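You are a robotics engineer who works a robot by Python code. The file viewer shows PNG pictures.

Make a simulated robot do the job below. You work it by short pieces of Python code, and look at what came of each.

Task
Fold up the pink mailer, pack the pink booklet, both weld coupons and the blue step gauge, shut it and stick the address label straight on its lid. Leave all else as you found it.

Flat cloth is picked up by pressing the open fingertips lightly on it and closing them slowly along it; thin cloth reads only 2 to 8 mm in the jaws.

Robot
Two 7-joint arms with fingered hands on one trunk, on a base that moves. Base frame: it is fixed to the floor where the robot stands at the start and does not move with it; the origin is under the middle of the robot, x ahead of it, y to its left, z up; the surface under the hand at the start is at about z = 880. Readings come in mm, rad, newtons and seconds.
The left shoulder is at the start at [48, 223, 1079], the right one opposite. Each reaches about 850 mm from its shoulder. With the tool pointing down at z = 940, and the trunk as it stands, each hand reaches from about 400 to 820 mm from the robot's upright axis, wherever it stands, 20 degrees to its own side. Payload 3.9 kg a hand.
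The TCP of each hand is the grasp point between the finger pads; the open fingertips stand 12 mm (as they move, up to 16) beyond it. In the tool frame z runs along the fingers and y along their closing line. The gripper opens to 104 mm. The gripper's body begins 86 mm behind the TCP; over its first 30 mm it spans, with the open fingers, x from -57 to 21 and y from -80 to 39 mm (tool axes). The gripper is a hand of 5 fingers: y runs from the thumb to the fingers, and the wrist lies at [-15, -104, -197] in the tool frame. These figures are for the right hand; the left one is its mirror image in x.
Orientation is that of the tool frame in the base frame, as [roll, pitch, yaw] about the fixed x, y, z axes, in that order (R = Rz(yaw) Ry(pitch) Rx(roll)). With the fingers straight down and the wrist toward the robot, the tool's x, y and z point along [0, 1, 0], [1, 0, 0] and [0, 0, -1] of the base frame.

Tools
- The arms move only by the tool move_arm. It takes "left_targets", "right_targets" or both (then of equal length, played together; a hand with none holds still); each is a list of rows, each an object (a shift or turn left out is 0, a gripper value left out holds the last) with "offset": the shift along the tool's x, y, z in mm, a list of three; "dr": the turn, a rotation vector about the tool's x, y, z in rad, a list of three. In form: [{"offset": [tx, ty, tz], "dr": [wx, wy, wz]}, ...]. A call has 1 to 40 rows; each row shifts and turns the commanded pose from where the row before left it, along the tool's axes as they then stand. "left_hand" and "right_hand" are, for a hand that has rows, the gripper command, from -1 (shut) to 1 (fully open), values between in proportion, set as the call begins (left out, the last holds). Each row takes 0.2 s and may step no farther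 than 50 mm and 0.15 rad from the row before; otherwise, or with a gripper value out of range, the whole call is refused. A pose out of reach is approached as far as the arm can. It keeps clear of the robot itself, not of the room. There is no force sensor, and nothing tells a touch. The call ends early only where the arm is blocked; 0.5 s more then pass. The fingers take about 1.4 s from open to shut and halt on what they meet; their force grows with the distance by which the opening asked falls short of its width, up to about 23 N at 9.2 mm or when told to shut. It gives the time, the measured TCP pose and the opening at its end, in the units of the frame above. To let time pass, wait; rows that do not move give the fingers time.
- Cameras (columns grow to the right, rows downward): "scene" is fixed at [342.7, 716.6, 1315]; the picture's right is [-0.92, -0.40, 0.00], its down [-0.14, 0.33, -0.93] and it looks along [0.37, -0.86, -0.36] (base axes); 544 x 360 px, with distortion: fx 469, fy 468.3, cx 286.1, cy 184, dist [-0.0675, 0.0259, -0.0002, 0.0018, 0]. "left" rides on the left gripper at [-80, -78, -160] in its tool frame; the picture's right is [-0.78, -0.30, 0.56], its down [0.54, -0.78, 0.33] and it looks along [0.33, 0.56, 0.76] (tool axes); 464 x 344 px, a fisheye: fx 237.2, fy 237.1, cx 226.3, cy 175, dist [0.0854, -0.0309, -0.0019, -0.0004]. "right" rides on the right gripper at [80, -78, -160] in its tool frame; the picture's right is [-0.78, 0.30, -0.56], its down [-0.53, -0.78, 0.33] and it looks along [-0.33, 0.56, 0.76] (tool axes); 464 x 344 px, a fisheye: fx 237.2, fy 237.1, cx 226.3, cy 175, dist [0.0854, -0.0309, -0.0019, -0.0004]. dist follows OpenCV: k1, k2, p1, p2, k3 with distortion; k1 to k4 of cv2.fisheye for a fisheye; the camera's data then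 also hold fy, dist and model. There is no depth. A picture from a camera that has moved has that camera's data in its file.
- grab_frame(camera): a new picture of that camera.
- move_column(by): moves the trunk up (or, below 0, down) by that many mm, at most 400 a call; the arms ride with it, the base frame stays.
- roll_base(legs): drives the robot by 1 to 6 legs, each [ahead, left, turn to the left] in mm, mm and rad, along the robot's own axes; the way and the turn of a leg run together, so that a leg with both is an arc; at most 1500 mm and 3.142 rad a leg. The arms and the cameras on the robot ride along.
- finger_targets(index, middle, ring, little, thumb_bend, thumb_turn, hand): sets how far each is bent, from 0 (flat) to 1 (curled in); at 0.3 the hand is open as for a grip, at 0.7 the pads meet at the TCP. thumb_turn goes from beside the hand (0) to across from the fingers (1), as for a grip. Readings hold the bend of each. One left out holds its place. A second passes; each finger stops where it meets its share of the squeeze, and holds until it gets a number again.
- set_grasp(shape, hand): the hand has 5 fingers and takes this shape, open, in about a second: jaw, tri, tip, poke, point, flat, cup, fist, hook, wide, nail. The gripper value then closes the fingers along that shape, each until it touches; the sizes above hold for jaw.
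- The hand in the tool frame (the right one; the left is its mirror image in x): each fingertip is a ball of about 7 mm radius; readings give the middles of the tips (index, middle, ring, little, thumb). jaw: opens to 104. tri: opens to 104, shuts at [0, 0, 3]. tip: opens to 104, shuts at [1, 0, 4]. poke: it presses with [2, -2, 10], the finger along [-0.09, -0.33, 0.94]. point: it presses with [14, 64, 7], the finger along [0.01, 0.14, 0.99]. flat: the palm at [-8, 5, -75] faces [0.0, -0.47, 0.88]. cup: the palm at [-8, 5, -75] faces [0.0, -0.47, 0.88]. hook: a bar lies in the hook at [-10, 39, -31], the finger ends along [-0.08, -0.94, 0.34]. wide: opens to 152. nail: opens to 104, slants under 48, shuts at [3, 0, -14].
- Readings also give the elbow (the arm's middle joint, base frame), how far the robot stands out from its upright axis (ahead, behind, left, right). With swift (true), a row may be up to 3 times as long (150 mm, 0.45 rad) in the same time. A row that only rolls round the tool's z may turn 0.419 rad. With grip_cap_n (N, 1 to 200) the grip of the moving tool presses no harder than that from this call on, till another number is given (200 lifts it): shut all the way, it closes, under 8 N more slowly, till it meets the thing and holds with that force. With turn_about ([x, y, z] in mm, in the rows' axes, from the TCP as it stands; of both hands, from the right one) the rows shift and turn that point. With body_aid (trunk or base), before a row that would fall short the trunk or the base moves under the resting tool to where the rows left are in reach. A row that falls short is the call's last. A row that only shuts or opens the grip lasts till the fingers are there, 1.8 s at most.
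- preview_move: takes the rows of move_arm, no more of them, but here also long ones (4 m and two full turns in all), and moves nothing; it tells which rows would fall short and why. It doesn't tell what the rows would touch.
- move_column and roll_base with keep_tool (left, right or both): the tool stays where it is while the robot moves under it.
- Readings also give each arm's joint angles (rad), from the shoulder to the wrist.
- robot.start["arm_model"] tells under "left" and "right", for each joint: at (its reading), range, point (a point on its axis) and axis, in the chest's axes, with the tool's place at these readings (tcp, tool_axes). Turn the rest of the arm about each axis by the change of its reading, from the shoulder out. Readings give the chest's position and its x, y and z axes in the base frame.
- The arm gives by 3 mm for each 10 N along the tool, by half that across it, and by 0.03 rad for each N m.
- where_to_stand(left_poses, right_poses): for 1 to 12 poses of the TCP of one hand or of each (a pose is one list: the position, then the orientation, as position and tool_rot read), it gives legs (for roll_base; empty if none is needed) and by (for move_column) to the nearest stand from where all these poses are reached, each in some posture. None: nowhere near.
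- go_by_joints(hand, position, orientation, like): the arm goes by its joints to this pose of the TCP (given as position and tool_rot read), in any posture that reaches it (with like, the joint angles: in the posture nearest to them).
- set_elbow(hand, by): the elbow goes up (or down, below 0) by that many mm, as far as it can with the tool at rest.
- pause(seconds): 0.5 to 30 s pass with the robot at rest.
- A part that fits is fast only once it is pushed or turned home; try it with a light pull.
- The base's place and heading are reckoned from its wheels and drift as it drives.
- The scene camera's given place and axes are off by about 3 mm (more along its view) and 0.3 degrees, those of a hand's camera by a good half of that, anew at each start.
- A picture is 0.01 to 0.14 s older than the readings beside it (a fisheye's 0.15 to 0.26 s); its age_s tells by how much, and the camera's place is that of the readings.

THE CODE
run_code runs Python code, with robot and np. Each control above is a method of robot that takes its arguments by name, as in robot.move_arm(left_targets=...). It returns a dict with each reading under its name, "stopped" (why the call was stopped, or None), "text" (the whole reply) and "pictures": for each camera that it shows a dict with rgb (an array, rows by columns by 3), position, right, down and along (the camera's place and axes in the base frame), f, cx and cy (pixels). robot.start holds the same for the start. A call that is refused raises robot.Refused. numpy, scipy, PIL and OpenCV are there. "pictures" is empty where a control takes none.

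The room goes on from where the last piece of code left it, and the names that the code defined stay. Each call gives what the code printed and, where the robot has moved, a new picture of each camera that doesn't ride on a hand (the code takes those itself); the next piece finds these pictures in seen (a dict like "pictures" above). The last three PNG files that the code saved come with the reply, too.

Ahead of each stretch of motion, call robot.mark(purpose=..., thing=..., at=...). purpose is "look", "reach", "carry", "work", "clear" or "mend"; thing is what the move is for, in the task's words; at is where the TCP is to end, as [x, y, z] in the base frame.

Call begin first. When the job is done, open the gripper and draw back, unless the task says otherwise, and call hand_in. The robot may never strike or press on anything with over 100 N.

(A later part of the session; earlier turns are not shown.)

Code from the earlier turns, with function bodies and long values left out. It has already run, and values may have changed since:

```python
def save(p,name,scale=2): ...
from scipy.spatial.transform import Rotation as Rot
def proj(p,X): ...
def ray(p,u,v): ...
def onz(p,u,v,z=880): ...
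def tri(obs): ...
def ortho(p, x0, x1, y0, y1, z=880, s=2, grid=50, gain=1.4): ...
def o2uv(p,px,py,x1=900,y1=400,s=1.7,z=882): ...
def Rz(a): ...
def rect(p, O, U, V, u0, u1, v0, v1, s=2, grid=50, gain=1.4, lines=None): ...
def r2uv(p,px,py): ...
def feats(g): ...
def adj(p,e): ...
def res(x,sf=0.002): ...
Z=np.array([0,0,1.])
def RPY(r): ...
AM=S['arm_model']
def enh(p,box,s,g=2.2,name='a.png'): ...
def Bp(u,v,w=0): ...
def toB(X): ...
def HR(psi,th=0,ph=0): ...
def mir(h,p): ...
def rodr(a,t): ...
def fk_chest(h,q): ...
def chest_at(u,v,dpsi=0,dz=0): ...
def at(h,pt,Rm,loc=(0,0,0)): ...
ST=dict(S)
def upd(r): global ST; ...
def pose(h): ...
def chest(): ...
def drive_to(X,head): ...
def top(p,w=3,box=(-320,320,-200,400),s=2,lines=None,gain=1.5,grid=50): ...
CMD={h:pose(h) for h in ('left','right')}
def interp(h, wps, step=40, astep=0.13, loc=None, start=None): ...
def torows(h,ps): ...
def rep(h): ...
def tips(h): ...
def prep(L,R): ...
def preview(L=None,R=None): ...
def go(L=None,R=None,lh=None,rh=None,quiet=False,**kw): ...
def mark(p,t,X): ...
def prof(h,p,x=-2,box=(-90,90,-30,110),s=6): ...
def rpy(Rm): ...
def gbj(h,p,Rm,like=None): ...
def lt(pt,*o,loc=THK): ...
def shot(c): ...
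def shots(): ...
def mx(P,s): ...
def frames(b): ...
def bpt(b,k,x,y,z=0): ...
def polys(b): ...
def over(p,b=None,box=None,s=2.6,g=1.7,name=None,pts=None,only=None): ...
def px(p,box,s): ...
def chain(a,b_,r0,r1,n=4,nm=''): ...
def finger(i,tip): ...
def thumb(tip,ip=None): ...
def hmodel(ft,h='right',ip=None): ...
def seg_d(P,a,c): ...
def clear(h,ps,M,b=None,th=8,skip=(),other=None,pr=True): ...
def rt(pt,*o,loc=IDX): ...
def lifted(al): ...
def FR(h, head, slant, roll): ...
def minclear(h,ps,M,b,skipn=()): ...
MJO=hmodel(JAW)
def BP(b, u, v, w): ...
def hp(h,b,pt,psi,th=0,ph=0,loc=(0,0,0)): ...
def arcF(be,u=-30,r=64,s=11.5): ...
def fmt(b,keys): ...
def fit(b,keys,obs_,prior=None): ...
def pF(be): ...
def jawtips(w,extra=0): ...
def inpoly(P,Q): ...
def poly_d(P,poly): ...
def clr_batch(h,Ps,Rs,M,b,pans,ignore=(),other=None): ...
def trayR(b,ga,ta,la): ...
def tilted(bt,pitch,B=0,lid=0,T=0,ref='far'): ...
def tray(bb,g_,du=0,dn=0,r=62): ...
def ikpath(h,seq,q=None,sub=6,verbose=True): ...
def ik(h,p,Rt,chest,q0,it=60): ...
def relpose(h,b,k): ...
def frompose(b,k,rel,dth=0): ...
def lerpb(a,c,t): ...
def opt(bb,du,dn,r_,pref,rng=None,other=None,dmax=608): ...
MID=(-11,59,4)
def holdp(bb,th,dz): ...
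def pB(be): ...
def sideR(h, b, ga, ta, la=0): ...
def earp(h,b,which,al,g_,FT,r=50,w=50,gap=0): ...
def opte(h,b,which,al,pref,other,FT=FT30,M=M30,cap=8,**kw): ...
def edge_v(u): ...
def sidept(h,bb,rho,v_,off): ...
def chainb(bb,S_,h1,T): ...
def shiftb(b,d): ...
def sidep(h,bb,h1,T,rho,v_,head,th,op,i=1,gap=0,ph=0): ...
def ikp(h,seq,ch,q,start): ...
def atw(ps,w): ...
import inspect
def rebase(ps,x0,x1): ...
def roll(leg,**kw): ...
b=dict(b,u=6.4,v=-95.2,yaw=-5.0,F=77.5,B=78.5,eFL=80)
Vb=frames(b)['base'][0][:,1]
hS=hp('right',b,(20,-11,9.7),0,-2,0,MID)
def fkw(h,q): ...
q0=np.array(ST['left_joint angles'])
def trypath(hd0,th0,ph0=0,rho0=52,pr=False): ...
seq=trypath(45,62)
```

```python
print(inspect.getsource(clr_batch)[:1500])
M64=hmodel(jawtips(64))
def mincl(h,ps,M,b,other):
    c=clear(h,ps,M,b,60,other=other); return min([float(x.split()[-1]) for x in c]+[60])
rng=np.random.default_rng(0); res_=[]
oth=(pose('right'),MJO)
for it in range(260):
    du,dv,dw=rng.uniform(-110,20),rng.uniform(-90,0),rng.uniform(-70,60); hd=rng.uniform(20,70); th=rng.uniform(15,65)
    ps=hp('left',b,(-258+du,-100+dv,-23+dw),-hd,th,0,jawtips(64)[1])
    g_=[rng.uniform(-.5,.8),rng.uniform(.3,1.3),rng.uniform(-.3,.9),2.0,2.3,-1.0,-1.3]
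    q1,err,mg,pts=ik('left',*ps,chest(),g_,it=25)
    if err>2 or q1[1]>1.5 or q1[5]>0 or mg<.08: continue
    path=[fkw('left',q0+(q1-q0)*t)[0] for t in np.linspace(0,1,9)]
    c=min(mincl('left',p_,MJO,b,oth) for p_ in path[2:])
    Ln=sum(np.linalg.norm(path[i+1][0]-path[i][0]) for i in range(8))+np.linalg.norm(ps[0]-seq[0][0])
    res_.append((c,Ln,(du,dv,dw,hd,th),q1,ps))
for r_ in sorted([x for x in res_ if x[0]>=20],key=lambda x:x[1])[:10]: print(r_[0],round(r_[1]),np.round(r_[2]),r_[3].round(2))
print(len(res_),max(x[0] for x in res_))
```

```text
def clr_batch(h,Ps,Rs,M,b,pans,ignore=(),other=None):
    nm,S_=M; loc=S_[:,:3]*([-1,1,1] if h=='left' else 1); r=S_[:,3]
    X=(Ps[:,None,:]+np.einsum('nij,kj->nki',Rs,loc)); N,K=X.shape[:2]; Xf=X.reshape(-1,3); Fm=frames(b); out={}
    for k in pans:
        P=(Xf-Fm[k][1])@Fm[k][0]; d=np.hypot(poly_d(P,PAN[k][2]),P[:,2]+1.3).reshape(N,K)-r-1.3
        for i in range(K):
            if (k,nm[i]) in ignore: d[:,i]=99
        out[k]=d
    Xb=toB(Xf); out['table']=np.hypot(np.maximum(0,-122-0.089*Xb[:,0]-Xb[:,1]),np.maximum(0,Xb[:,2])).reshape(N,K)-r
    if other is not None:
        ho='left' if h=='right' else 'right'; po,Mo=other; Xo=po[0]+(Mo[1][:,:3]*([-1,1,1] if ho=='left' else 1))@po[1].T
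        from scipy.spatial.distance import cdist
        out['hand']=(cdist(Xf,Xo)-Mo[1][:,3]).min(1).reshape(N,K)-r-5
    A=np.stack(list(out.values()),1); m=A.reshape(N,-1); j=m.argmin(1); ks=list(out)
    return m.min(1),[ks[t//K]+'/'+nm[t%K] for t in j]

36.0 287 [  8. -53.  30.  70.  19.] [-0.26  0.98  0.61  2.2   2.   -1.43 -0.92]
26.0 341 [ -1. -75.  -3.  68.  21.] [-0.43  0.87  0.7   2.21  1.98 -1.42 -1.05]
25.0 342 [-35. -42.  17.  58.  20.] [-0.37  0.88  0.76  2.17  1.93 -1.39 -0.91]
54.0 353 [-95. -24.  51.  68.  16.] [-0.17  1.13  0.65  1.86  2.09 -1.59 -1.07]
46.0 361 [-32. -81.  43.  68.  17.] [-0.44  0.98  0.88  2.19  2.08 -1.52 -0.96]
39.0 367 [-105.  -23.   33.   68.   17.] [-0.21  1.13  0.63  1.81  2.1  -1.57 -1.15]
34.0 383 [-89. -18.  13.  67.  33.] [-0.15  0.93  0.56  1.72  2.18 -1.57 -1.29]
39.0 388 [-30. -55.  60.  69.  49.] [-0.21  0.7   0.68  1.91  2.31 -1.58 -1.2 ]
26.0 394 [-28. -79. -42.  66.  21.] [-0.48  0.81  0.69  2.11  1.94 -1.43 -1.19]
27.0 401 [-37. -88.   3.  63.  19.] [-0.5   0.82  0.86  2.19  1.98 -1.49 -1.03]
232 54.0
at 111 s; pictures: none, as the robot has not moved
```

```python
hS=hp('right',b,(20,-11,9.7),0,-2,0,MID)
p0,Rr0=CMD['right']
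# fingers open (37 mm) while the hand goes forward, then press
Rw=interp('right',[(p0+1*Z+3*Vb,Rr0,3),atw(hS,23)+(7,),atw(hS,7.5)+(5.5,)],step=7)
print(len(Rw))
mark('reach','pink mailer (hold its floor)',atw(hS,15)[0])
go(R=Rw,rh=1); print(tips('right').round(1))
best=[]
oth=(pose('right'),MJO)
for it in range(220):
    du,dv,dw=rng.uniform(-50,25),rng.uniform(-70,-20),rng.uniform(-10,50); hd=rng.uniform(60,85); th=rng.uniform(15,55)
    ps=hp('left',b,(-258+du,-100+dv,-23+dw),-hd,th,0,jawtips(64)[1])
    g_=[rng.uniform(-.5,0),rng.uniform(.7,1.1),rng.uniform(.5,.8),2.1,2.1,-1.4,-1.0]
    q1,err,mg,pts=ik('left',*ps,chest(),g_,it=25)
    if err>2 or q1[1]>1.2 or q1[5]>0 or mg<.08: continue
    path=[fkw('left',q0+(q1-q0)*t)[0] for t in np.linspace(0,1,9)]
    c=min(mincl('left',p_,MJO,b,oth) for p_ in path[2:])
    Ln=sum(np.linalg.norm(path[i+1][0]-path[i][0]) for i in range(8))+np.linalg.norm(ps[0]-seq[0][0])+100*np.linalg.norm(Rot.from_matrix(ps[1].T@seq[0][1]).as_rotvec())
    best.append((c,Ln,(du,dv,dw,hd,th),q1,ps))
best=sorted([x for x in best if x[0]>=30],key=lambda x:x[1])
for r_ in best[:6]: print(r_[0],round(r_[1]),np.round(r_[2]),r_[3].round(2))
for t in np.linspace(0,1,9):
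    ps_,pts=fkw('left',q0+(best[0][3]-q0)*t); print('  ',round(t,2),toB(ps_[0]).round(),'wr',toB(pts[5]).round(),'elb',toB(pts[3]).round(),clear('left',ps_,MJO,b,45,other=oth))
```

```text
9
right tcp [   8.2 -164.8   14.4] err [-1.   0.7  6.9] rot err 0.034 w 95.0 q [ 1.88  0.31 -1.69  2.25  1.09 -1.69  2.02] elb [ 304. -184.  253.]
[[   7.3 -109.8   10.6]
 [  25.4 -106.5   11.1]
 [  40.  -108.3   14. ]
 [  56.5 -113.5   32.7]
 [   2.7 -223.2   13.8]]
35.0 317 [ 21. -30.  32.  81.  28.] [ 0.01  1.01  0.29  1.98  2.17 -1.48 -1.15]
36.0 319 [ 11. -37.  25.  84.  31.] [-0.01  1.01  0.29  1.92  2.22 -1.52 -1.24]
33.0 321 [ 20. -35.  22.  80.  31.] [-0.07  0.98  0.33  1.98  2.18 -1.46 -1.2 ]
45.0 324 [ 21. -51.  25.  83.  17.] [-0.06  1.16  0.33  2.1   2.11 -1.44 -1.09]
41.0 325 [  6. -37.  37.  79.  18.] [-0.1   1.19  0.39  2.07  2.14 -1.4  -1.07]
37.0 326 [  3. -21.  46.  83.  31.] [ 0.09  1.01  0.26  1.87  2.23 -1.55 -1.19]
   0.0 [-298. -197.   50.] wr [-476. -326.   88.] elb [-506. -628.   85.] []
   0.12 [-319. -207.   50.] wr [-494. -314.  140.] elb [-530. -614.  147.] []
   0.25 [-317. -208.   53.] wr [-484. -281.  181.] elb [-546. -578.  192.] []
   0.38 [-297. -204.   52.] wr [-457. -243.  204.] elb [-554. -530.  211.] []
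   0.5 [-270. -200.   49.] wr [-426. -209.  209.] elb [-555. -483.  202.] []
   0.62 [-245. -199.   43.] wr [-403. -187.  201.] elb [-550. -450.  170.] []
   0.75 [-233. -199.   35.] wr [-400. -177.  183.] elb [-540. -439.  123.] ['iL/tt 38', 'iL/th 42']
   0.88 [-243. -203.   21.] wr [-421. -184.  155.] elb [-526. -456.   71.] ['oL/t2 44']
   1.0 [-278. -217.   -3.] wr [-464. -213.  120.] elb [-507. -499.   29.] ['oL/t2 39', 'sL/t2 37', 'iL/t2 35', 'iL/t3 37']
at 113 s; pictures: scene
```

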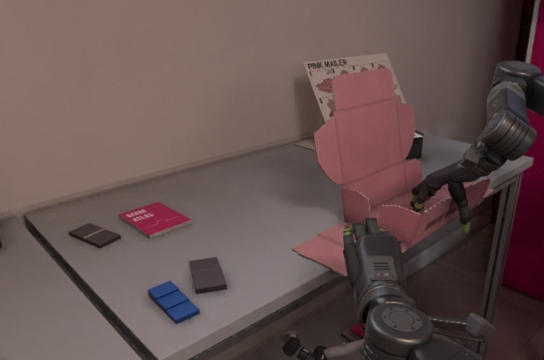

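```python
c,Ln,par,q1,ps=best[0]
mark('reach','left side wall of the pink mailer',seq[1][0])
r=gbj('left',ps[0],ps[1],like=q1); print(r['text'][:200])
P=shots()
over(P['scene'],b,(255,55,515,295),4.4,1.4,'a.png'); over(P['left'],b,None,2.4,1.5,'b.png'); over(P['right'],b,None,2.4,1.5,'c.png')
for hd0,th0 in ((45,62),(55,58),(65,56)):
    seq=trypath(hd0,th0); Lw=interp('left',seq,step=60,astep=0.3)
    r=robot.preview_move(left_targets=torows('left',Lw)); print(hd0,th0,len(Lw),r['text'].split('left fingertips')[0][:260])
```

```text
left tcp [-278.6 -217.    -2.7] err [-1.   0.   0.8] rot err 0.003 w 104.0 q [-0.03  1.06  0.29  1.98  2.2  -1.43 -1.19] elb [-513. -503.   42.]
time_s: 118.2
left_position: [449.6, 77.2, 877.3]
left_tool_rot: [2.647, -0.001, -0.242]
left_width: 104.0
left_shape: jaw
left_bend: [0.3, 0.3, 0.3, 0.32, 0.3, 0.97]
left_fingertips: [[-5.7, 57.5, 2.
45 62 15 every row is in reach

55 58 15 every row is in reach

65 56 14 every row is in reach
at 120 s; pictures: scene, a.png, b.png, c.png
```

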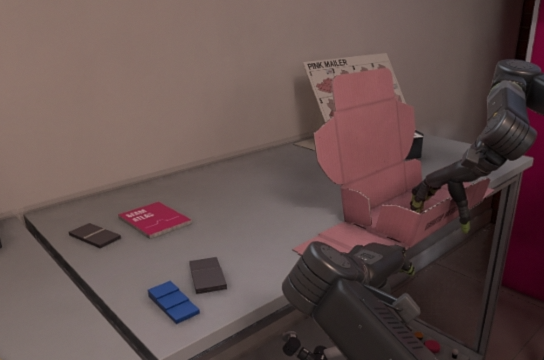

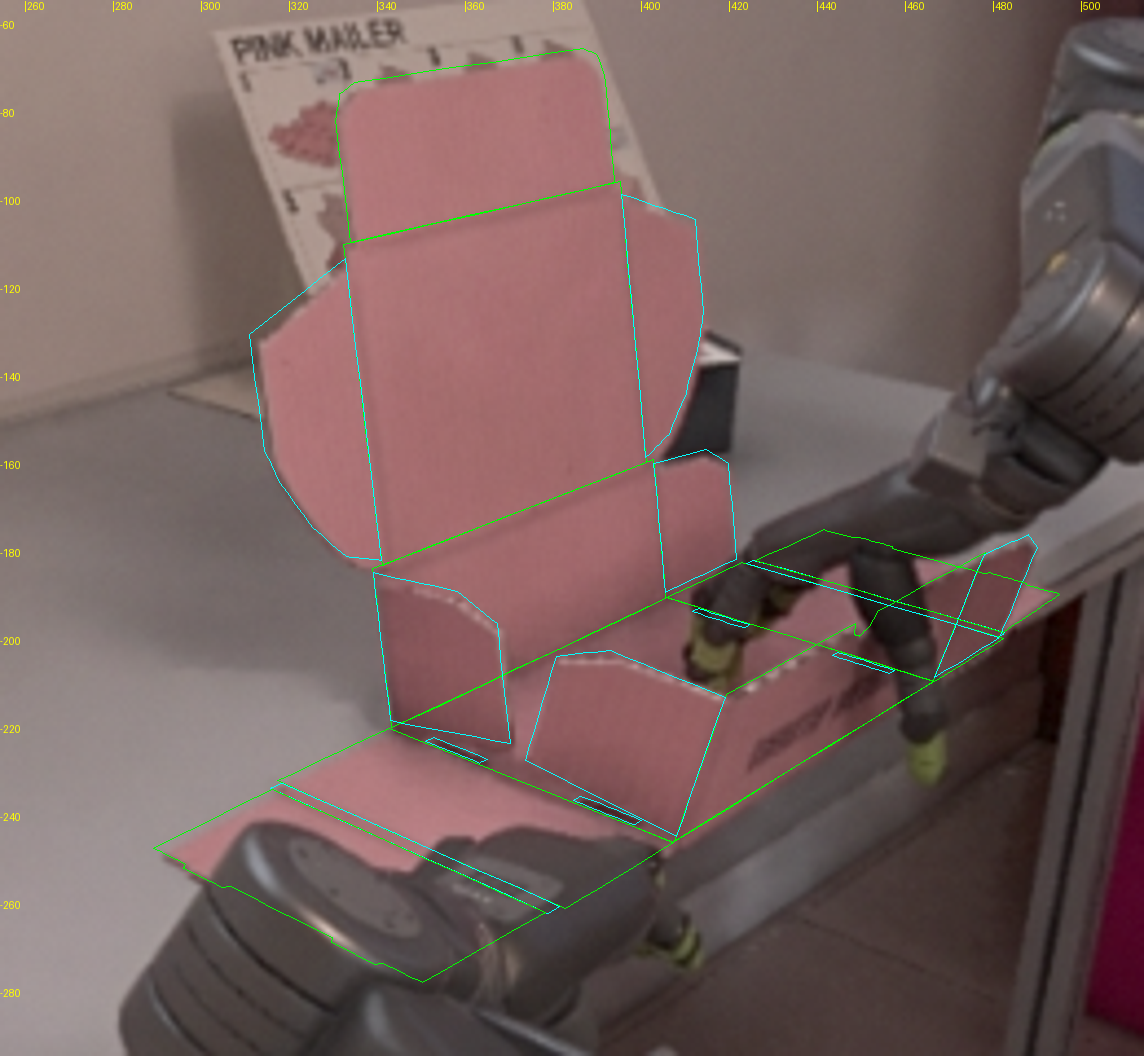

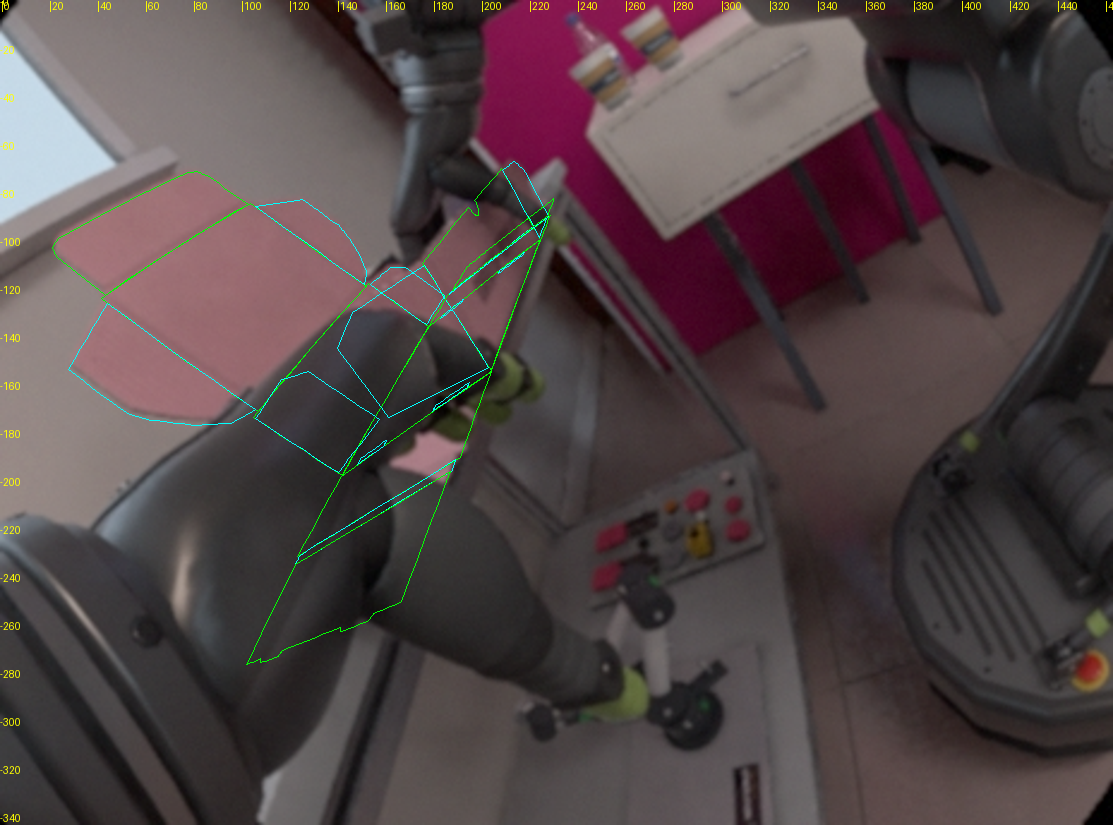

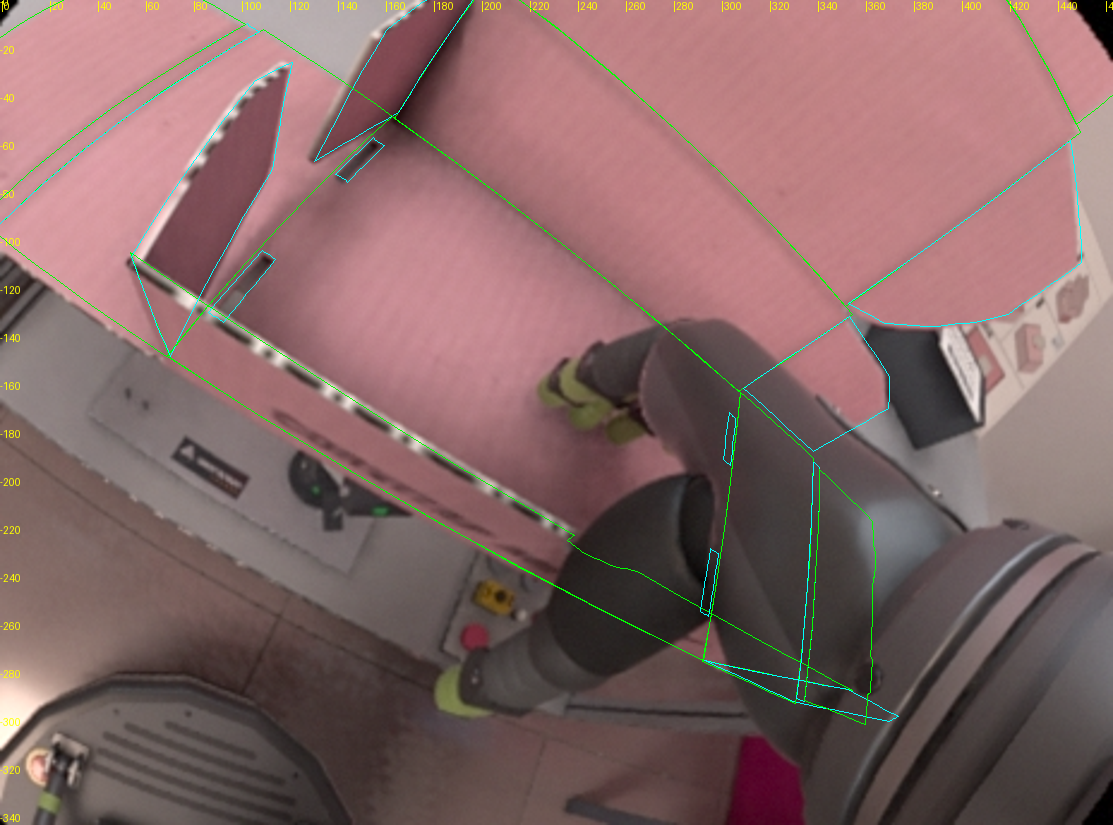

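```python
b=dict(b,F=76.3,v=-95.5)
L_=[(0,0,52,-108,58,58,64,30),(0,0,52,-55,55,60,64,26),(12,5,52,-50,57,60,64,8),(30,12,52,-44,65,57,64,3),(55,20,50,-34,77,52,64,1),(80,30,48,-22,88,45,64,0)]
seq=[]
for h1,T,rho,v_,hd,th,op,gap in L_:
    ps,bc,M=sidep('left',b,h1,T,rho,v_,hd,th,op,gap=gap); seq.append(ps)
    print((h1,T),toB(ps[0]).round(),clear('left',ps,M,bc,12,other=(hS,MJO)))
A=interp('left',[seq[0],seq[1]+(20,)],step=30,astep=0.13,loc=jawtips(64)[1])
cl=[mincl('left',p_,M64,b,oth) for p_ in A]; print(cl)
if min(cl)>=1:
    mark('reach','left side wall of the pink mailer',seq[1][0])
    go(A,lh=64/52-1)
    Bw=interp('left',seq[2:5],step=18,astep=0.1,loc=jawtips(64)[1])
    mark('work','left side wall of the pink mailer',seq[4][0])
    go(Bw); print(tips('left').round(1)); rep('right')
    P=shots(); bc=chainb(b,'L',55,20)
    over(P['scene'],bc,(255,55,515,295),4.4,1.4,'a.png'); over(P['left'],bc,None,2.4,1.5,'b.png'); over(P['right'],bc,None,2.4,1.5,'c.png')
```

```text
(0, 0) [-279. -202.  -67.] []
(0, 0) [-272. -150.  -64.] ['iL/f1 -0', 'iL/f2 3', 'table/t3 6', 'table/f3 9']
(12, 5) [-273. -144.  -11.] ['iL/f1 -5', 'iL/f0 -4']
(30, 12) [-259. -138.   43.] ['iL/f0 -3', 'iL/t0 -2']
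(55, 20) [-215. -128.   93.] ['iL/t0 -2', 'iL/t1 1']
(80, 30) [-153. -116.  113.] ['iL/t0 -0', 'iL/t1 0']
[21.0, 16.0, 12.0, 13.0, 16.0, 24.0, 14.0, 4.0, -0.0]
at 120 s; pictures: none, as the robot has not moved
```

```python
seq[1]=sidep('left',b,0,0,52,-57,55,60,64,gap=28)[0]
A=interp('left',[seq[0],seq[1]+(20,)],step=30,astep=0.13,loc=jawtips(64)[1])
Bw=interp('left',seq[2:5],step=18,astep=0.1,loc=jawtips(64)[1],start=A[-1])
mark('work','left side wall of the pink mailer',seq[4][0])
go(A+Bw,lh=64/52-1); print(tips('left').round(1)); rep('right')
P=shots(); bc=chainb(b,'L',55,20)
over(P['scene'],bc,(255,55,515,295),4.4,1.4,'a.png'); over(P['left'],bc,None,2.4,1.5,'b.png'); over(P['right'],bc,None,2.4,1.5,'c.png')
```

```text
left tcp [-213.5 -128.4   93.8] err [ 1.1 -0.7  0.7] rot err 0.005 w 63.1 q [ 0.42  0.83  0.05  1.83  2.3  -1.3  -1.04] elb [-465. -414.   -4.]
[[-186.2 -130.2  123.8]
 [-188.  -113.1  122.5]
 [-193.   -97.5  125.6]
 [-203.8  -85.4  133.2]
 [-235.5 -131.6   60.8]]
right tcp [   8.5 -161.7   13.5] err [-0.8  3.9  6. ] rot err 0.038 w 94.5 q [ 1.89  0.31 -1.7   2.24  1.08 -1.69  2.03] elb [ 303. -187.  258.]
at 126 s; pictures: scene, a.png, b.png, c.png
```

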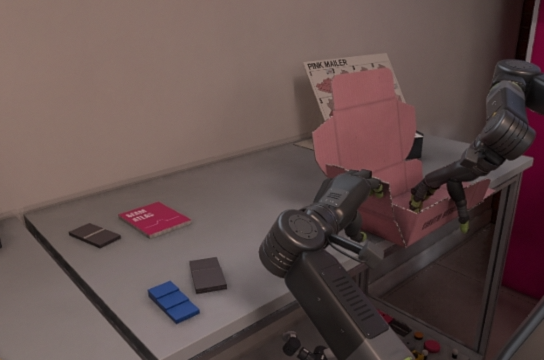

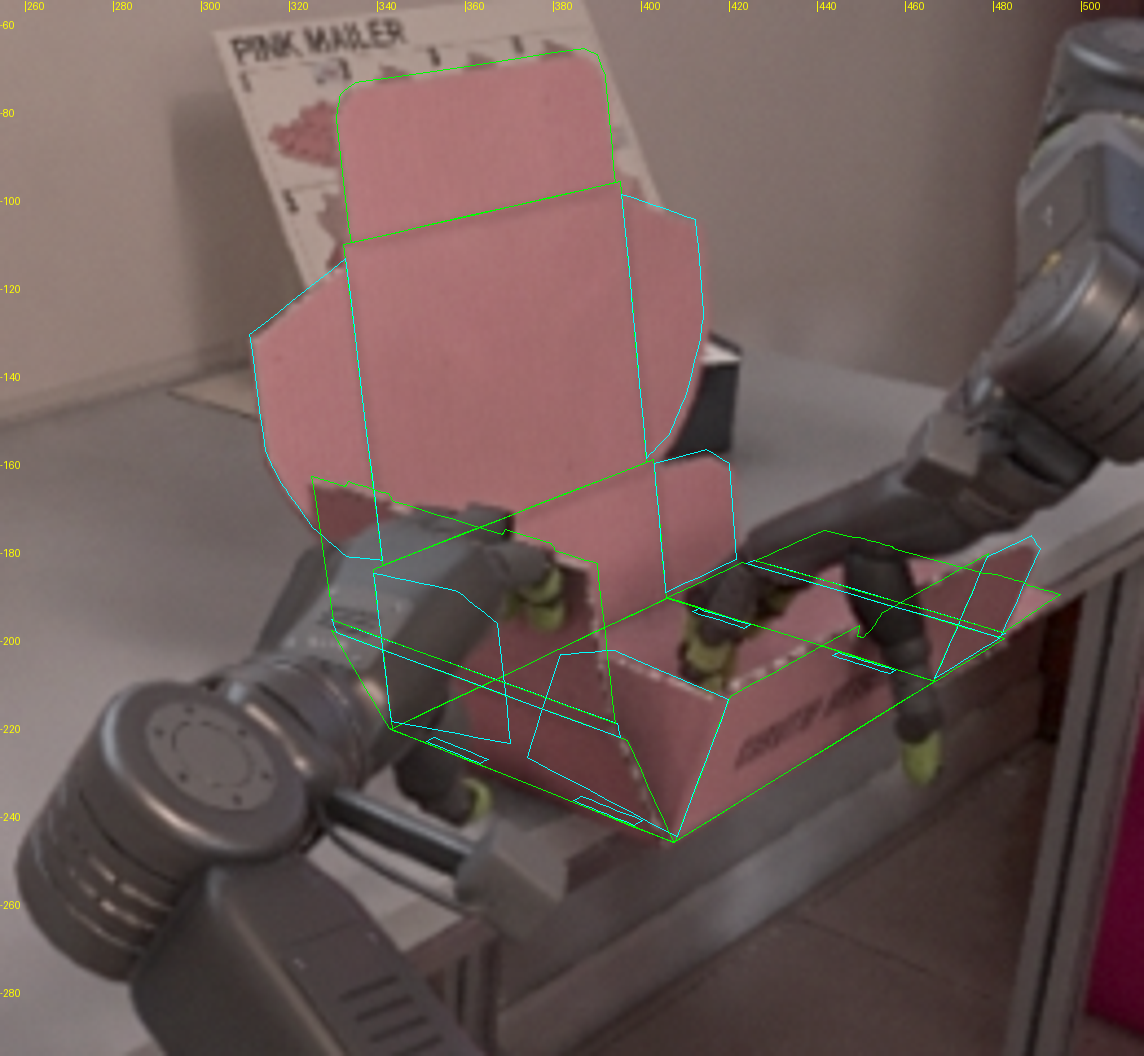

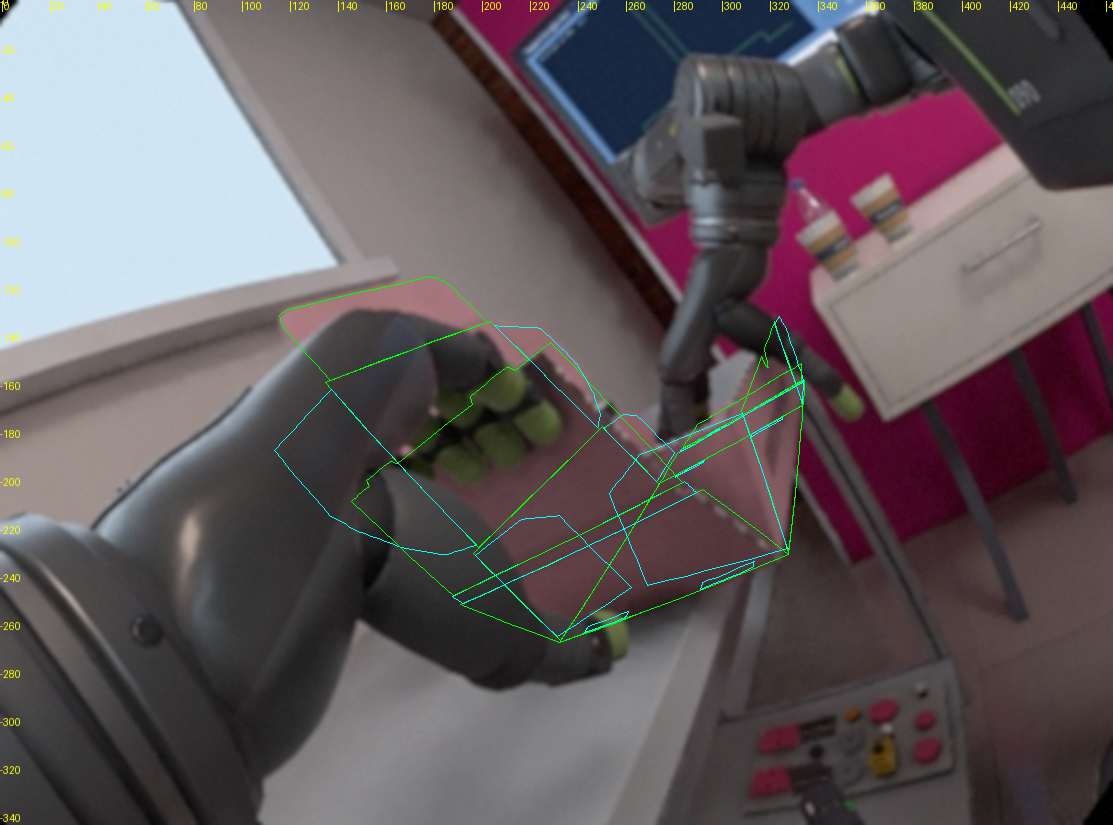

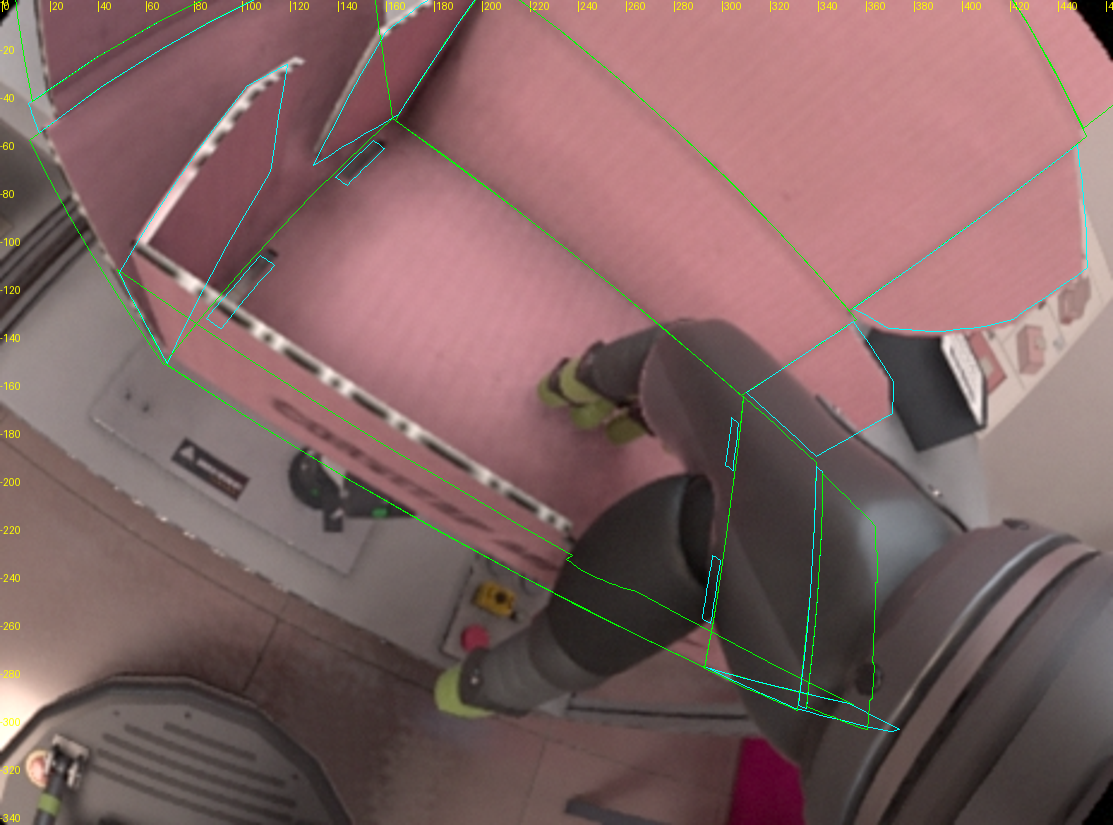

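```python
b=dict(b,F=80.5,v=-95)
L_=[(80,28,48,-24,86,46,64,0),(90,55,45,-16,90,40,64,0),(90,72,43,-15,90,37,64,0),(90,90,42,-15,90,35,64,0)]
seq=[]
for h1,T,rho,v_,hd,th,op,gap in L_:
    ps,bc,M=sidep('left',b,h1,T,rho,v_,hd,th,op,gap=gap); seq.append(ps)
Bw=interp('left',seq,step=16,astep=0.1,loc=jawtips(64)[1])
mark('work','left side wall of the pink mailer',seq[-1][0])
go(Bw); 
def toblank(X,bb=None):
    bb=bb or b; Rb,t=frames(dict(bb,w=0))['base']; return (np.array([Bp(*x) for x in np.atleast_2d(X)])-t)@Rb
print(toblank(tips('left')).round(1)); rep('right')
P=shots(); bc=chainb(dict(b,eFL=90,eBL=90),'L',90,90)
over(P['scene'],bc,(275,105,495,285),5.4,1.4,'a.png'); over(P['left'],bc,(100,100,400,344),4,1.5,'b.png'); over(P['right'],bc,(0,0,300,220),4.2,1.5,'c.png')
```

```text
left tcp [-101.2 -111.6   82.8] err [ 1.6 -0.   3.5] rot err 0.01 w 65.5 q [ 0.88  0.68 -0.42  1.79  2.03 -1.36 -0.86] elb [-423. -304.   24.]
[[ -70.8  -32.9  103.6]
 [ -71.2  -14.3  102.4]
 [ -73.     1.9  106.2]
 [ -79.5   15.4  116. ]
 [-136.5  -26.    57.6]]
right tcp [   8.6 -161.7   14. ] err [-0.6  3.8  6.5] rot err 0.04 w 95.2 q [ 1.89  0.3  -1.7   2.24  1.08 -1.69  2.03] elb [ 304. -185.  259.]
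at 129 s; pictures: scene, a.png, b.png, c.png
```

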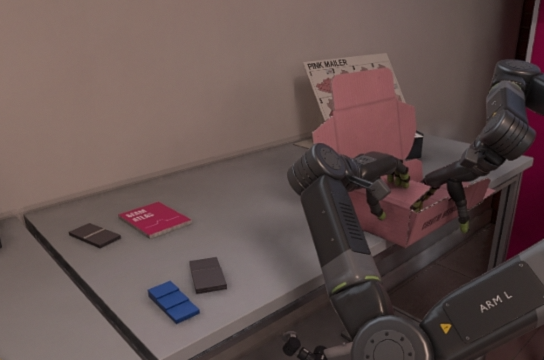

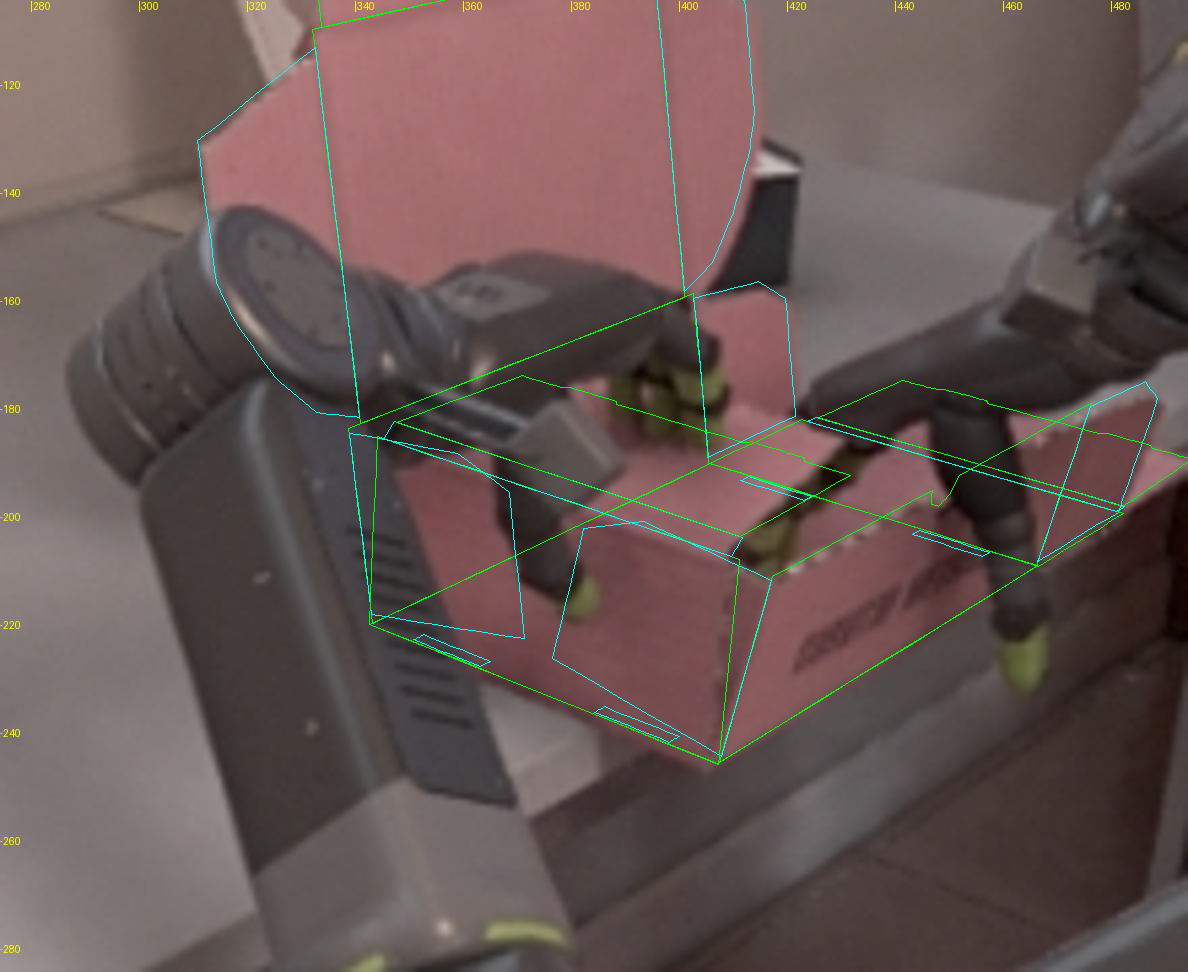

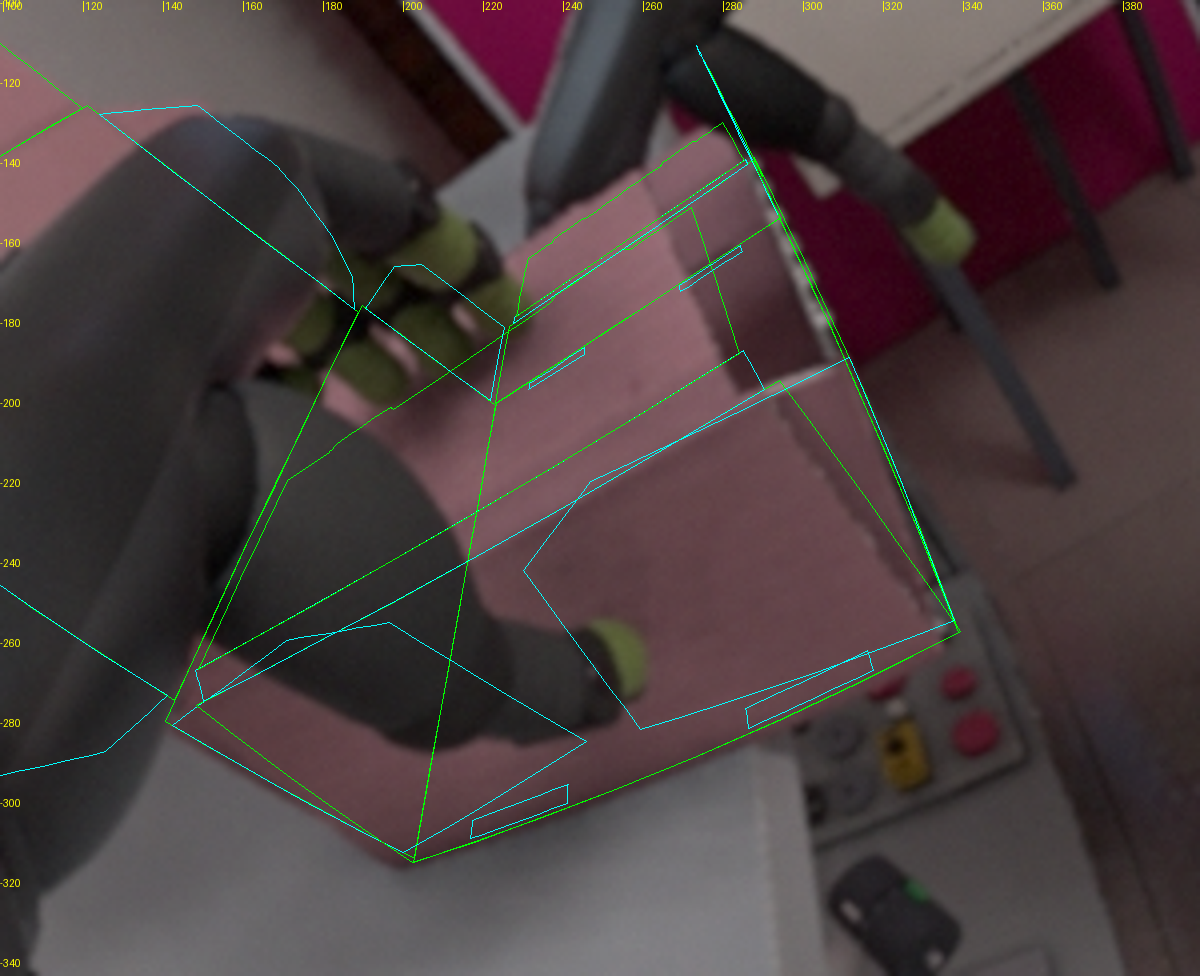

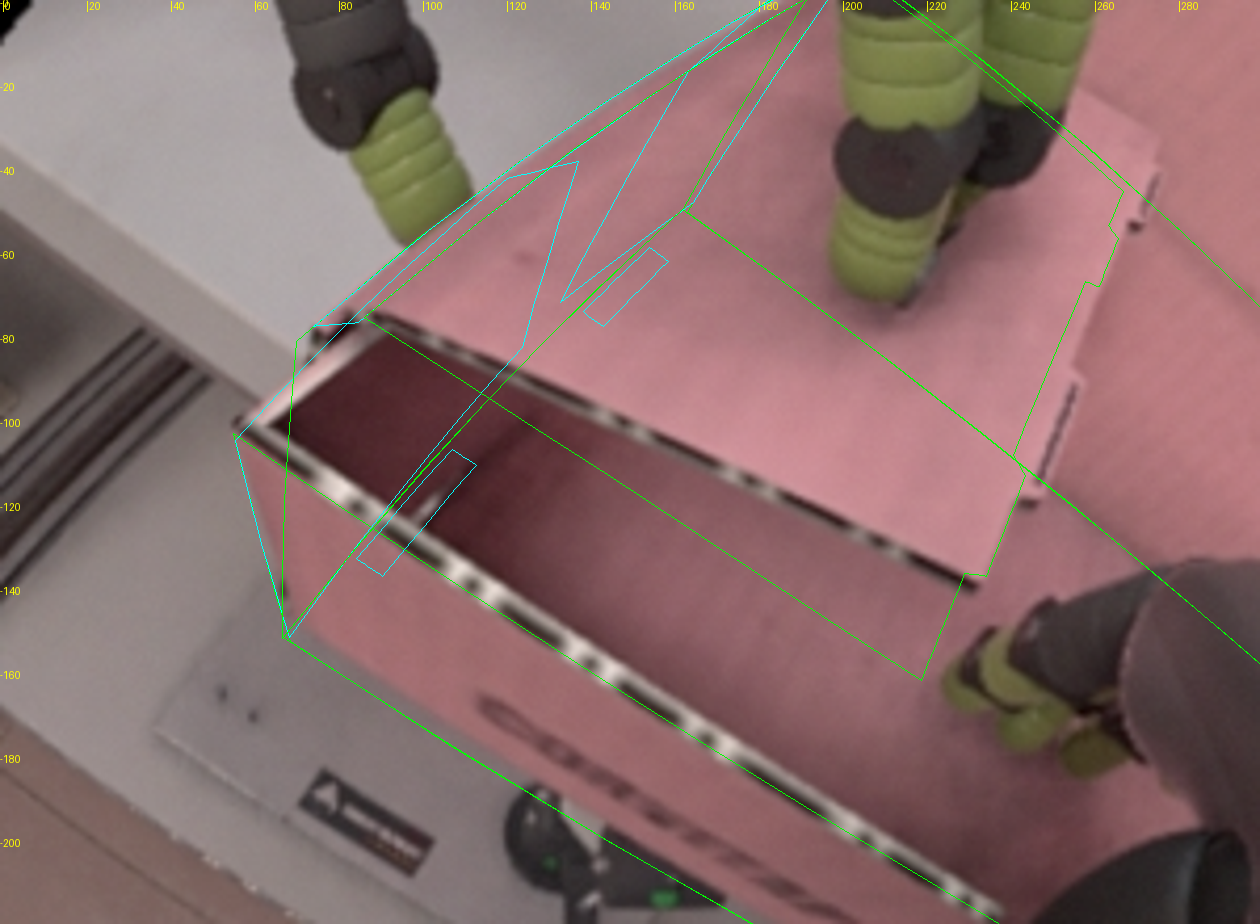

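```python
def rollp(h,bb,T,rho,wt,v_=-15,push=0,ut=130.6):
    s=-1 if h=='left' else 1; S_='L' if s<0 else 'R'
    bc=chainb(bb,S_,90,T); c=toblank(toB(sidept(h,bc,rho,v_,7.2-push)),bb)[0]
    du=ut-abs(c[0]); dw=c[2]-wt; op=np.hypot(du,dw)-15; th=np.degrees(np.arctan2(dw,du))
    ps,bc,M=sidep(h,bb,90,T,rho,v_,90,th,op,gap=-push); return ps,bc,M,op,th
steps=[(105,44,52),(122,46,49),(137,48,46),(152,49,43)]
RP=[rollp('left',b,*s_,push=3) for s_ in steps]
for s_,(ps,bc,M,op,th) in zip(steps,RP): print(s_,round(op),round(th),toB(ps[0]).round(),clear('left',ps,M,dict(bc,eFL=90,eBL=90),6,other=(hS,MJO)))
fin=rollp('left',b,180,50,37); print(fin[3:],toB(fin[0][0]))
preview(interp('left',[x[0] for x in RP]+[fin[0]],step=30,astep=0.2))
mark('work','left inner flap of the pink mailer',RP[1][0][0])
go(interp('left',[RP[0][0],RP[1][0]],step=6,astep=0.08),lh=RP[1][3]/52-1)
print(toblank(tips('left')).round(1),ST['left_fingertips']); rep('right')
P=shots(); bc=chainb(dict(b,eFL=90,eBL=90),'L',90,120)
over(P['left'],bc,(100,100,400,344),4,1.5,'b.png'); over(P['right'],bc,(0,0,300,220),4.2,1.5,'c.png')
```

```text
(105, 44, 52) 53 25 [ -98. -112.   73.] ['eFL/tt 2', 'eFL/th 6', 'oL/tt 1', 'oL/th 4', 'iL/t1 -3', 'iL/t0 -3']
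(122, 46, 49) 48 15 [ -97. -112.   64.] ['eFL/tt 2', 'eFL/th 4', 'oL/tt 0', 'oL/th 3', 'iL/t1 -3', 'iL/t0 -3']
(137, 48, 46) 42 7 [ -98. -112.   56.] ['eFL/tt 2', 'eFL/th 3', 'oL/tt 0', 'oL/th 1', 'sL/th 6', 'iL/t1 -3', 'iL/t0 -3']
(152, 49, 43) 33 -1 [-102. -112.   49.] ['eFL/tt 1', 'eFL/th 2', 'oL/tt -0', 'oL/th 0', 'sL/th 4', 'iL/t1 -3', 'iL/t0 -3']
(np.float64(14.516266701600369), np.float64(-11.728698156458046)) [-109.98450713 -110.91699079   39.22592034]
5 rows: every row is in reach
left fingertips at the last pose, as now bent (base frame): [[481.0, -148.0, 907.0], [497.0, -154.0, 907.0], [512.0, -162.0, 911.0], [523.0, -171.0, 923.0], [516.0, -78.0, 924.0]]
left tcp [ -95.1 -110.5   65.7] err [1.9 1.5 1.4] rot err 0.006 w 48.3 q [ 1.09  0.67 -0.61  1.83  1.82 -1.48 -0.67] elb [-417. -273.   62.]
[[ -68.5  -30.1   70.6]
 [ -67.6  -12.6   70.6]
 [ -69.1    3.8   74.1]
 [ -70.7   18.3   86.5]
 [-130.5  -24.1   53.1]] [[-5.9, 31.4, 3.7], [11.6, 32.4, 4.0], [28.0, 31.9, 0.3], [42.5, 33.8, -12.0], [0.3, -33.0, 3.8]]
right tcp [   9.  -161.3   13.6] err [-0.3  4.2  6.1] rot err 0.04 w 95.2 q [ 1.89  0.3  -1.7   2.24  1.08 -1.69  2.03] elb [ 304. -185.  259.]
at 134 s; pictures: scene, b.png, c.png
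```

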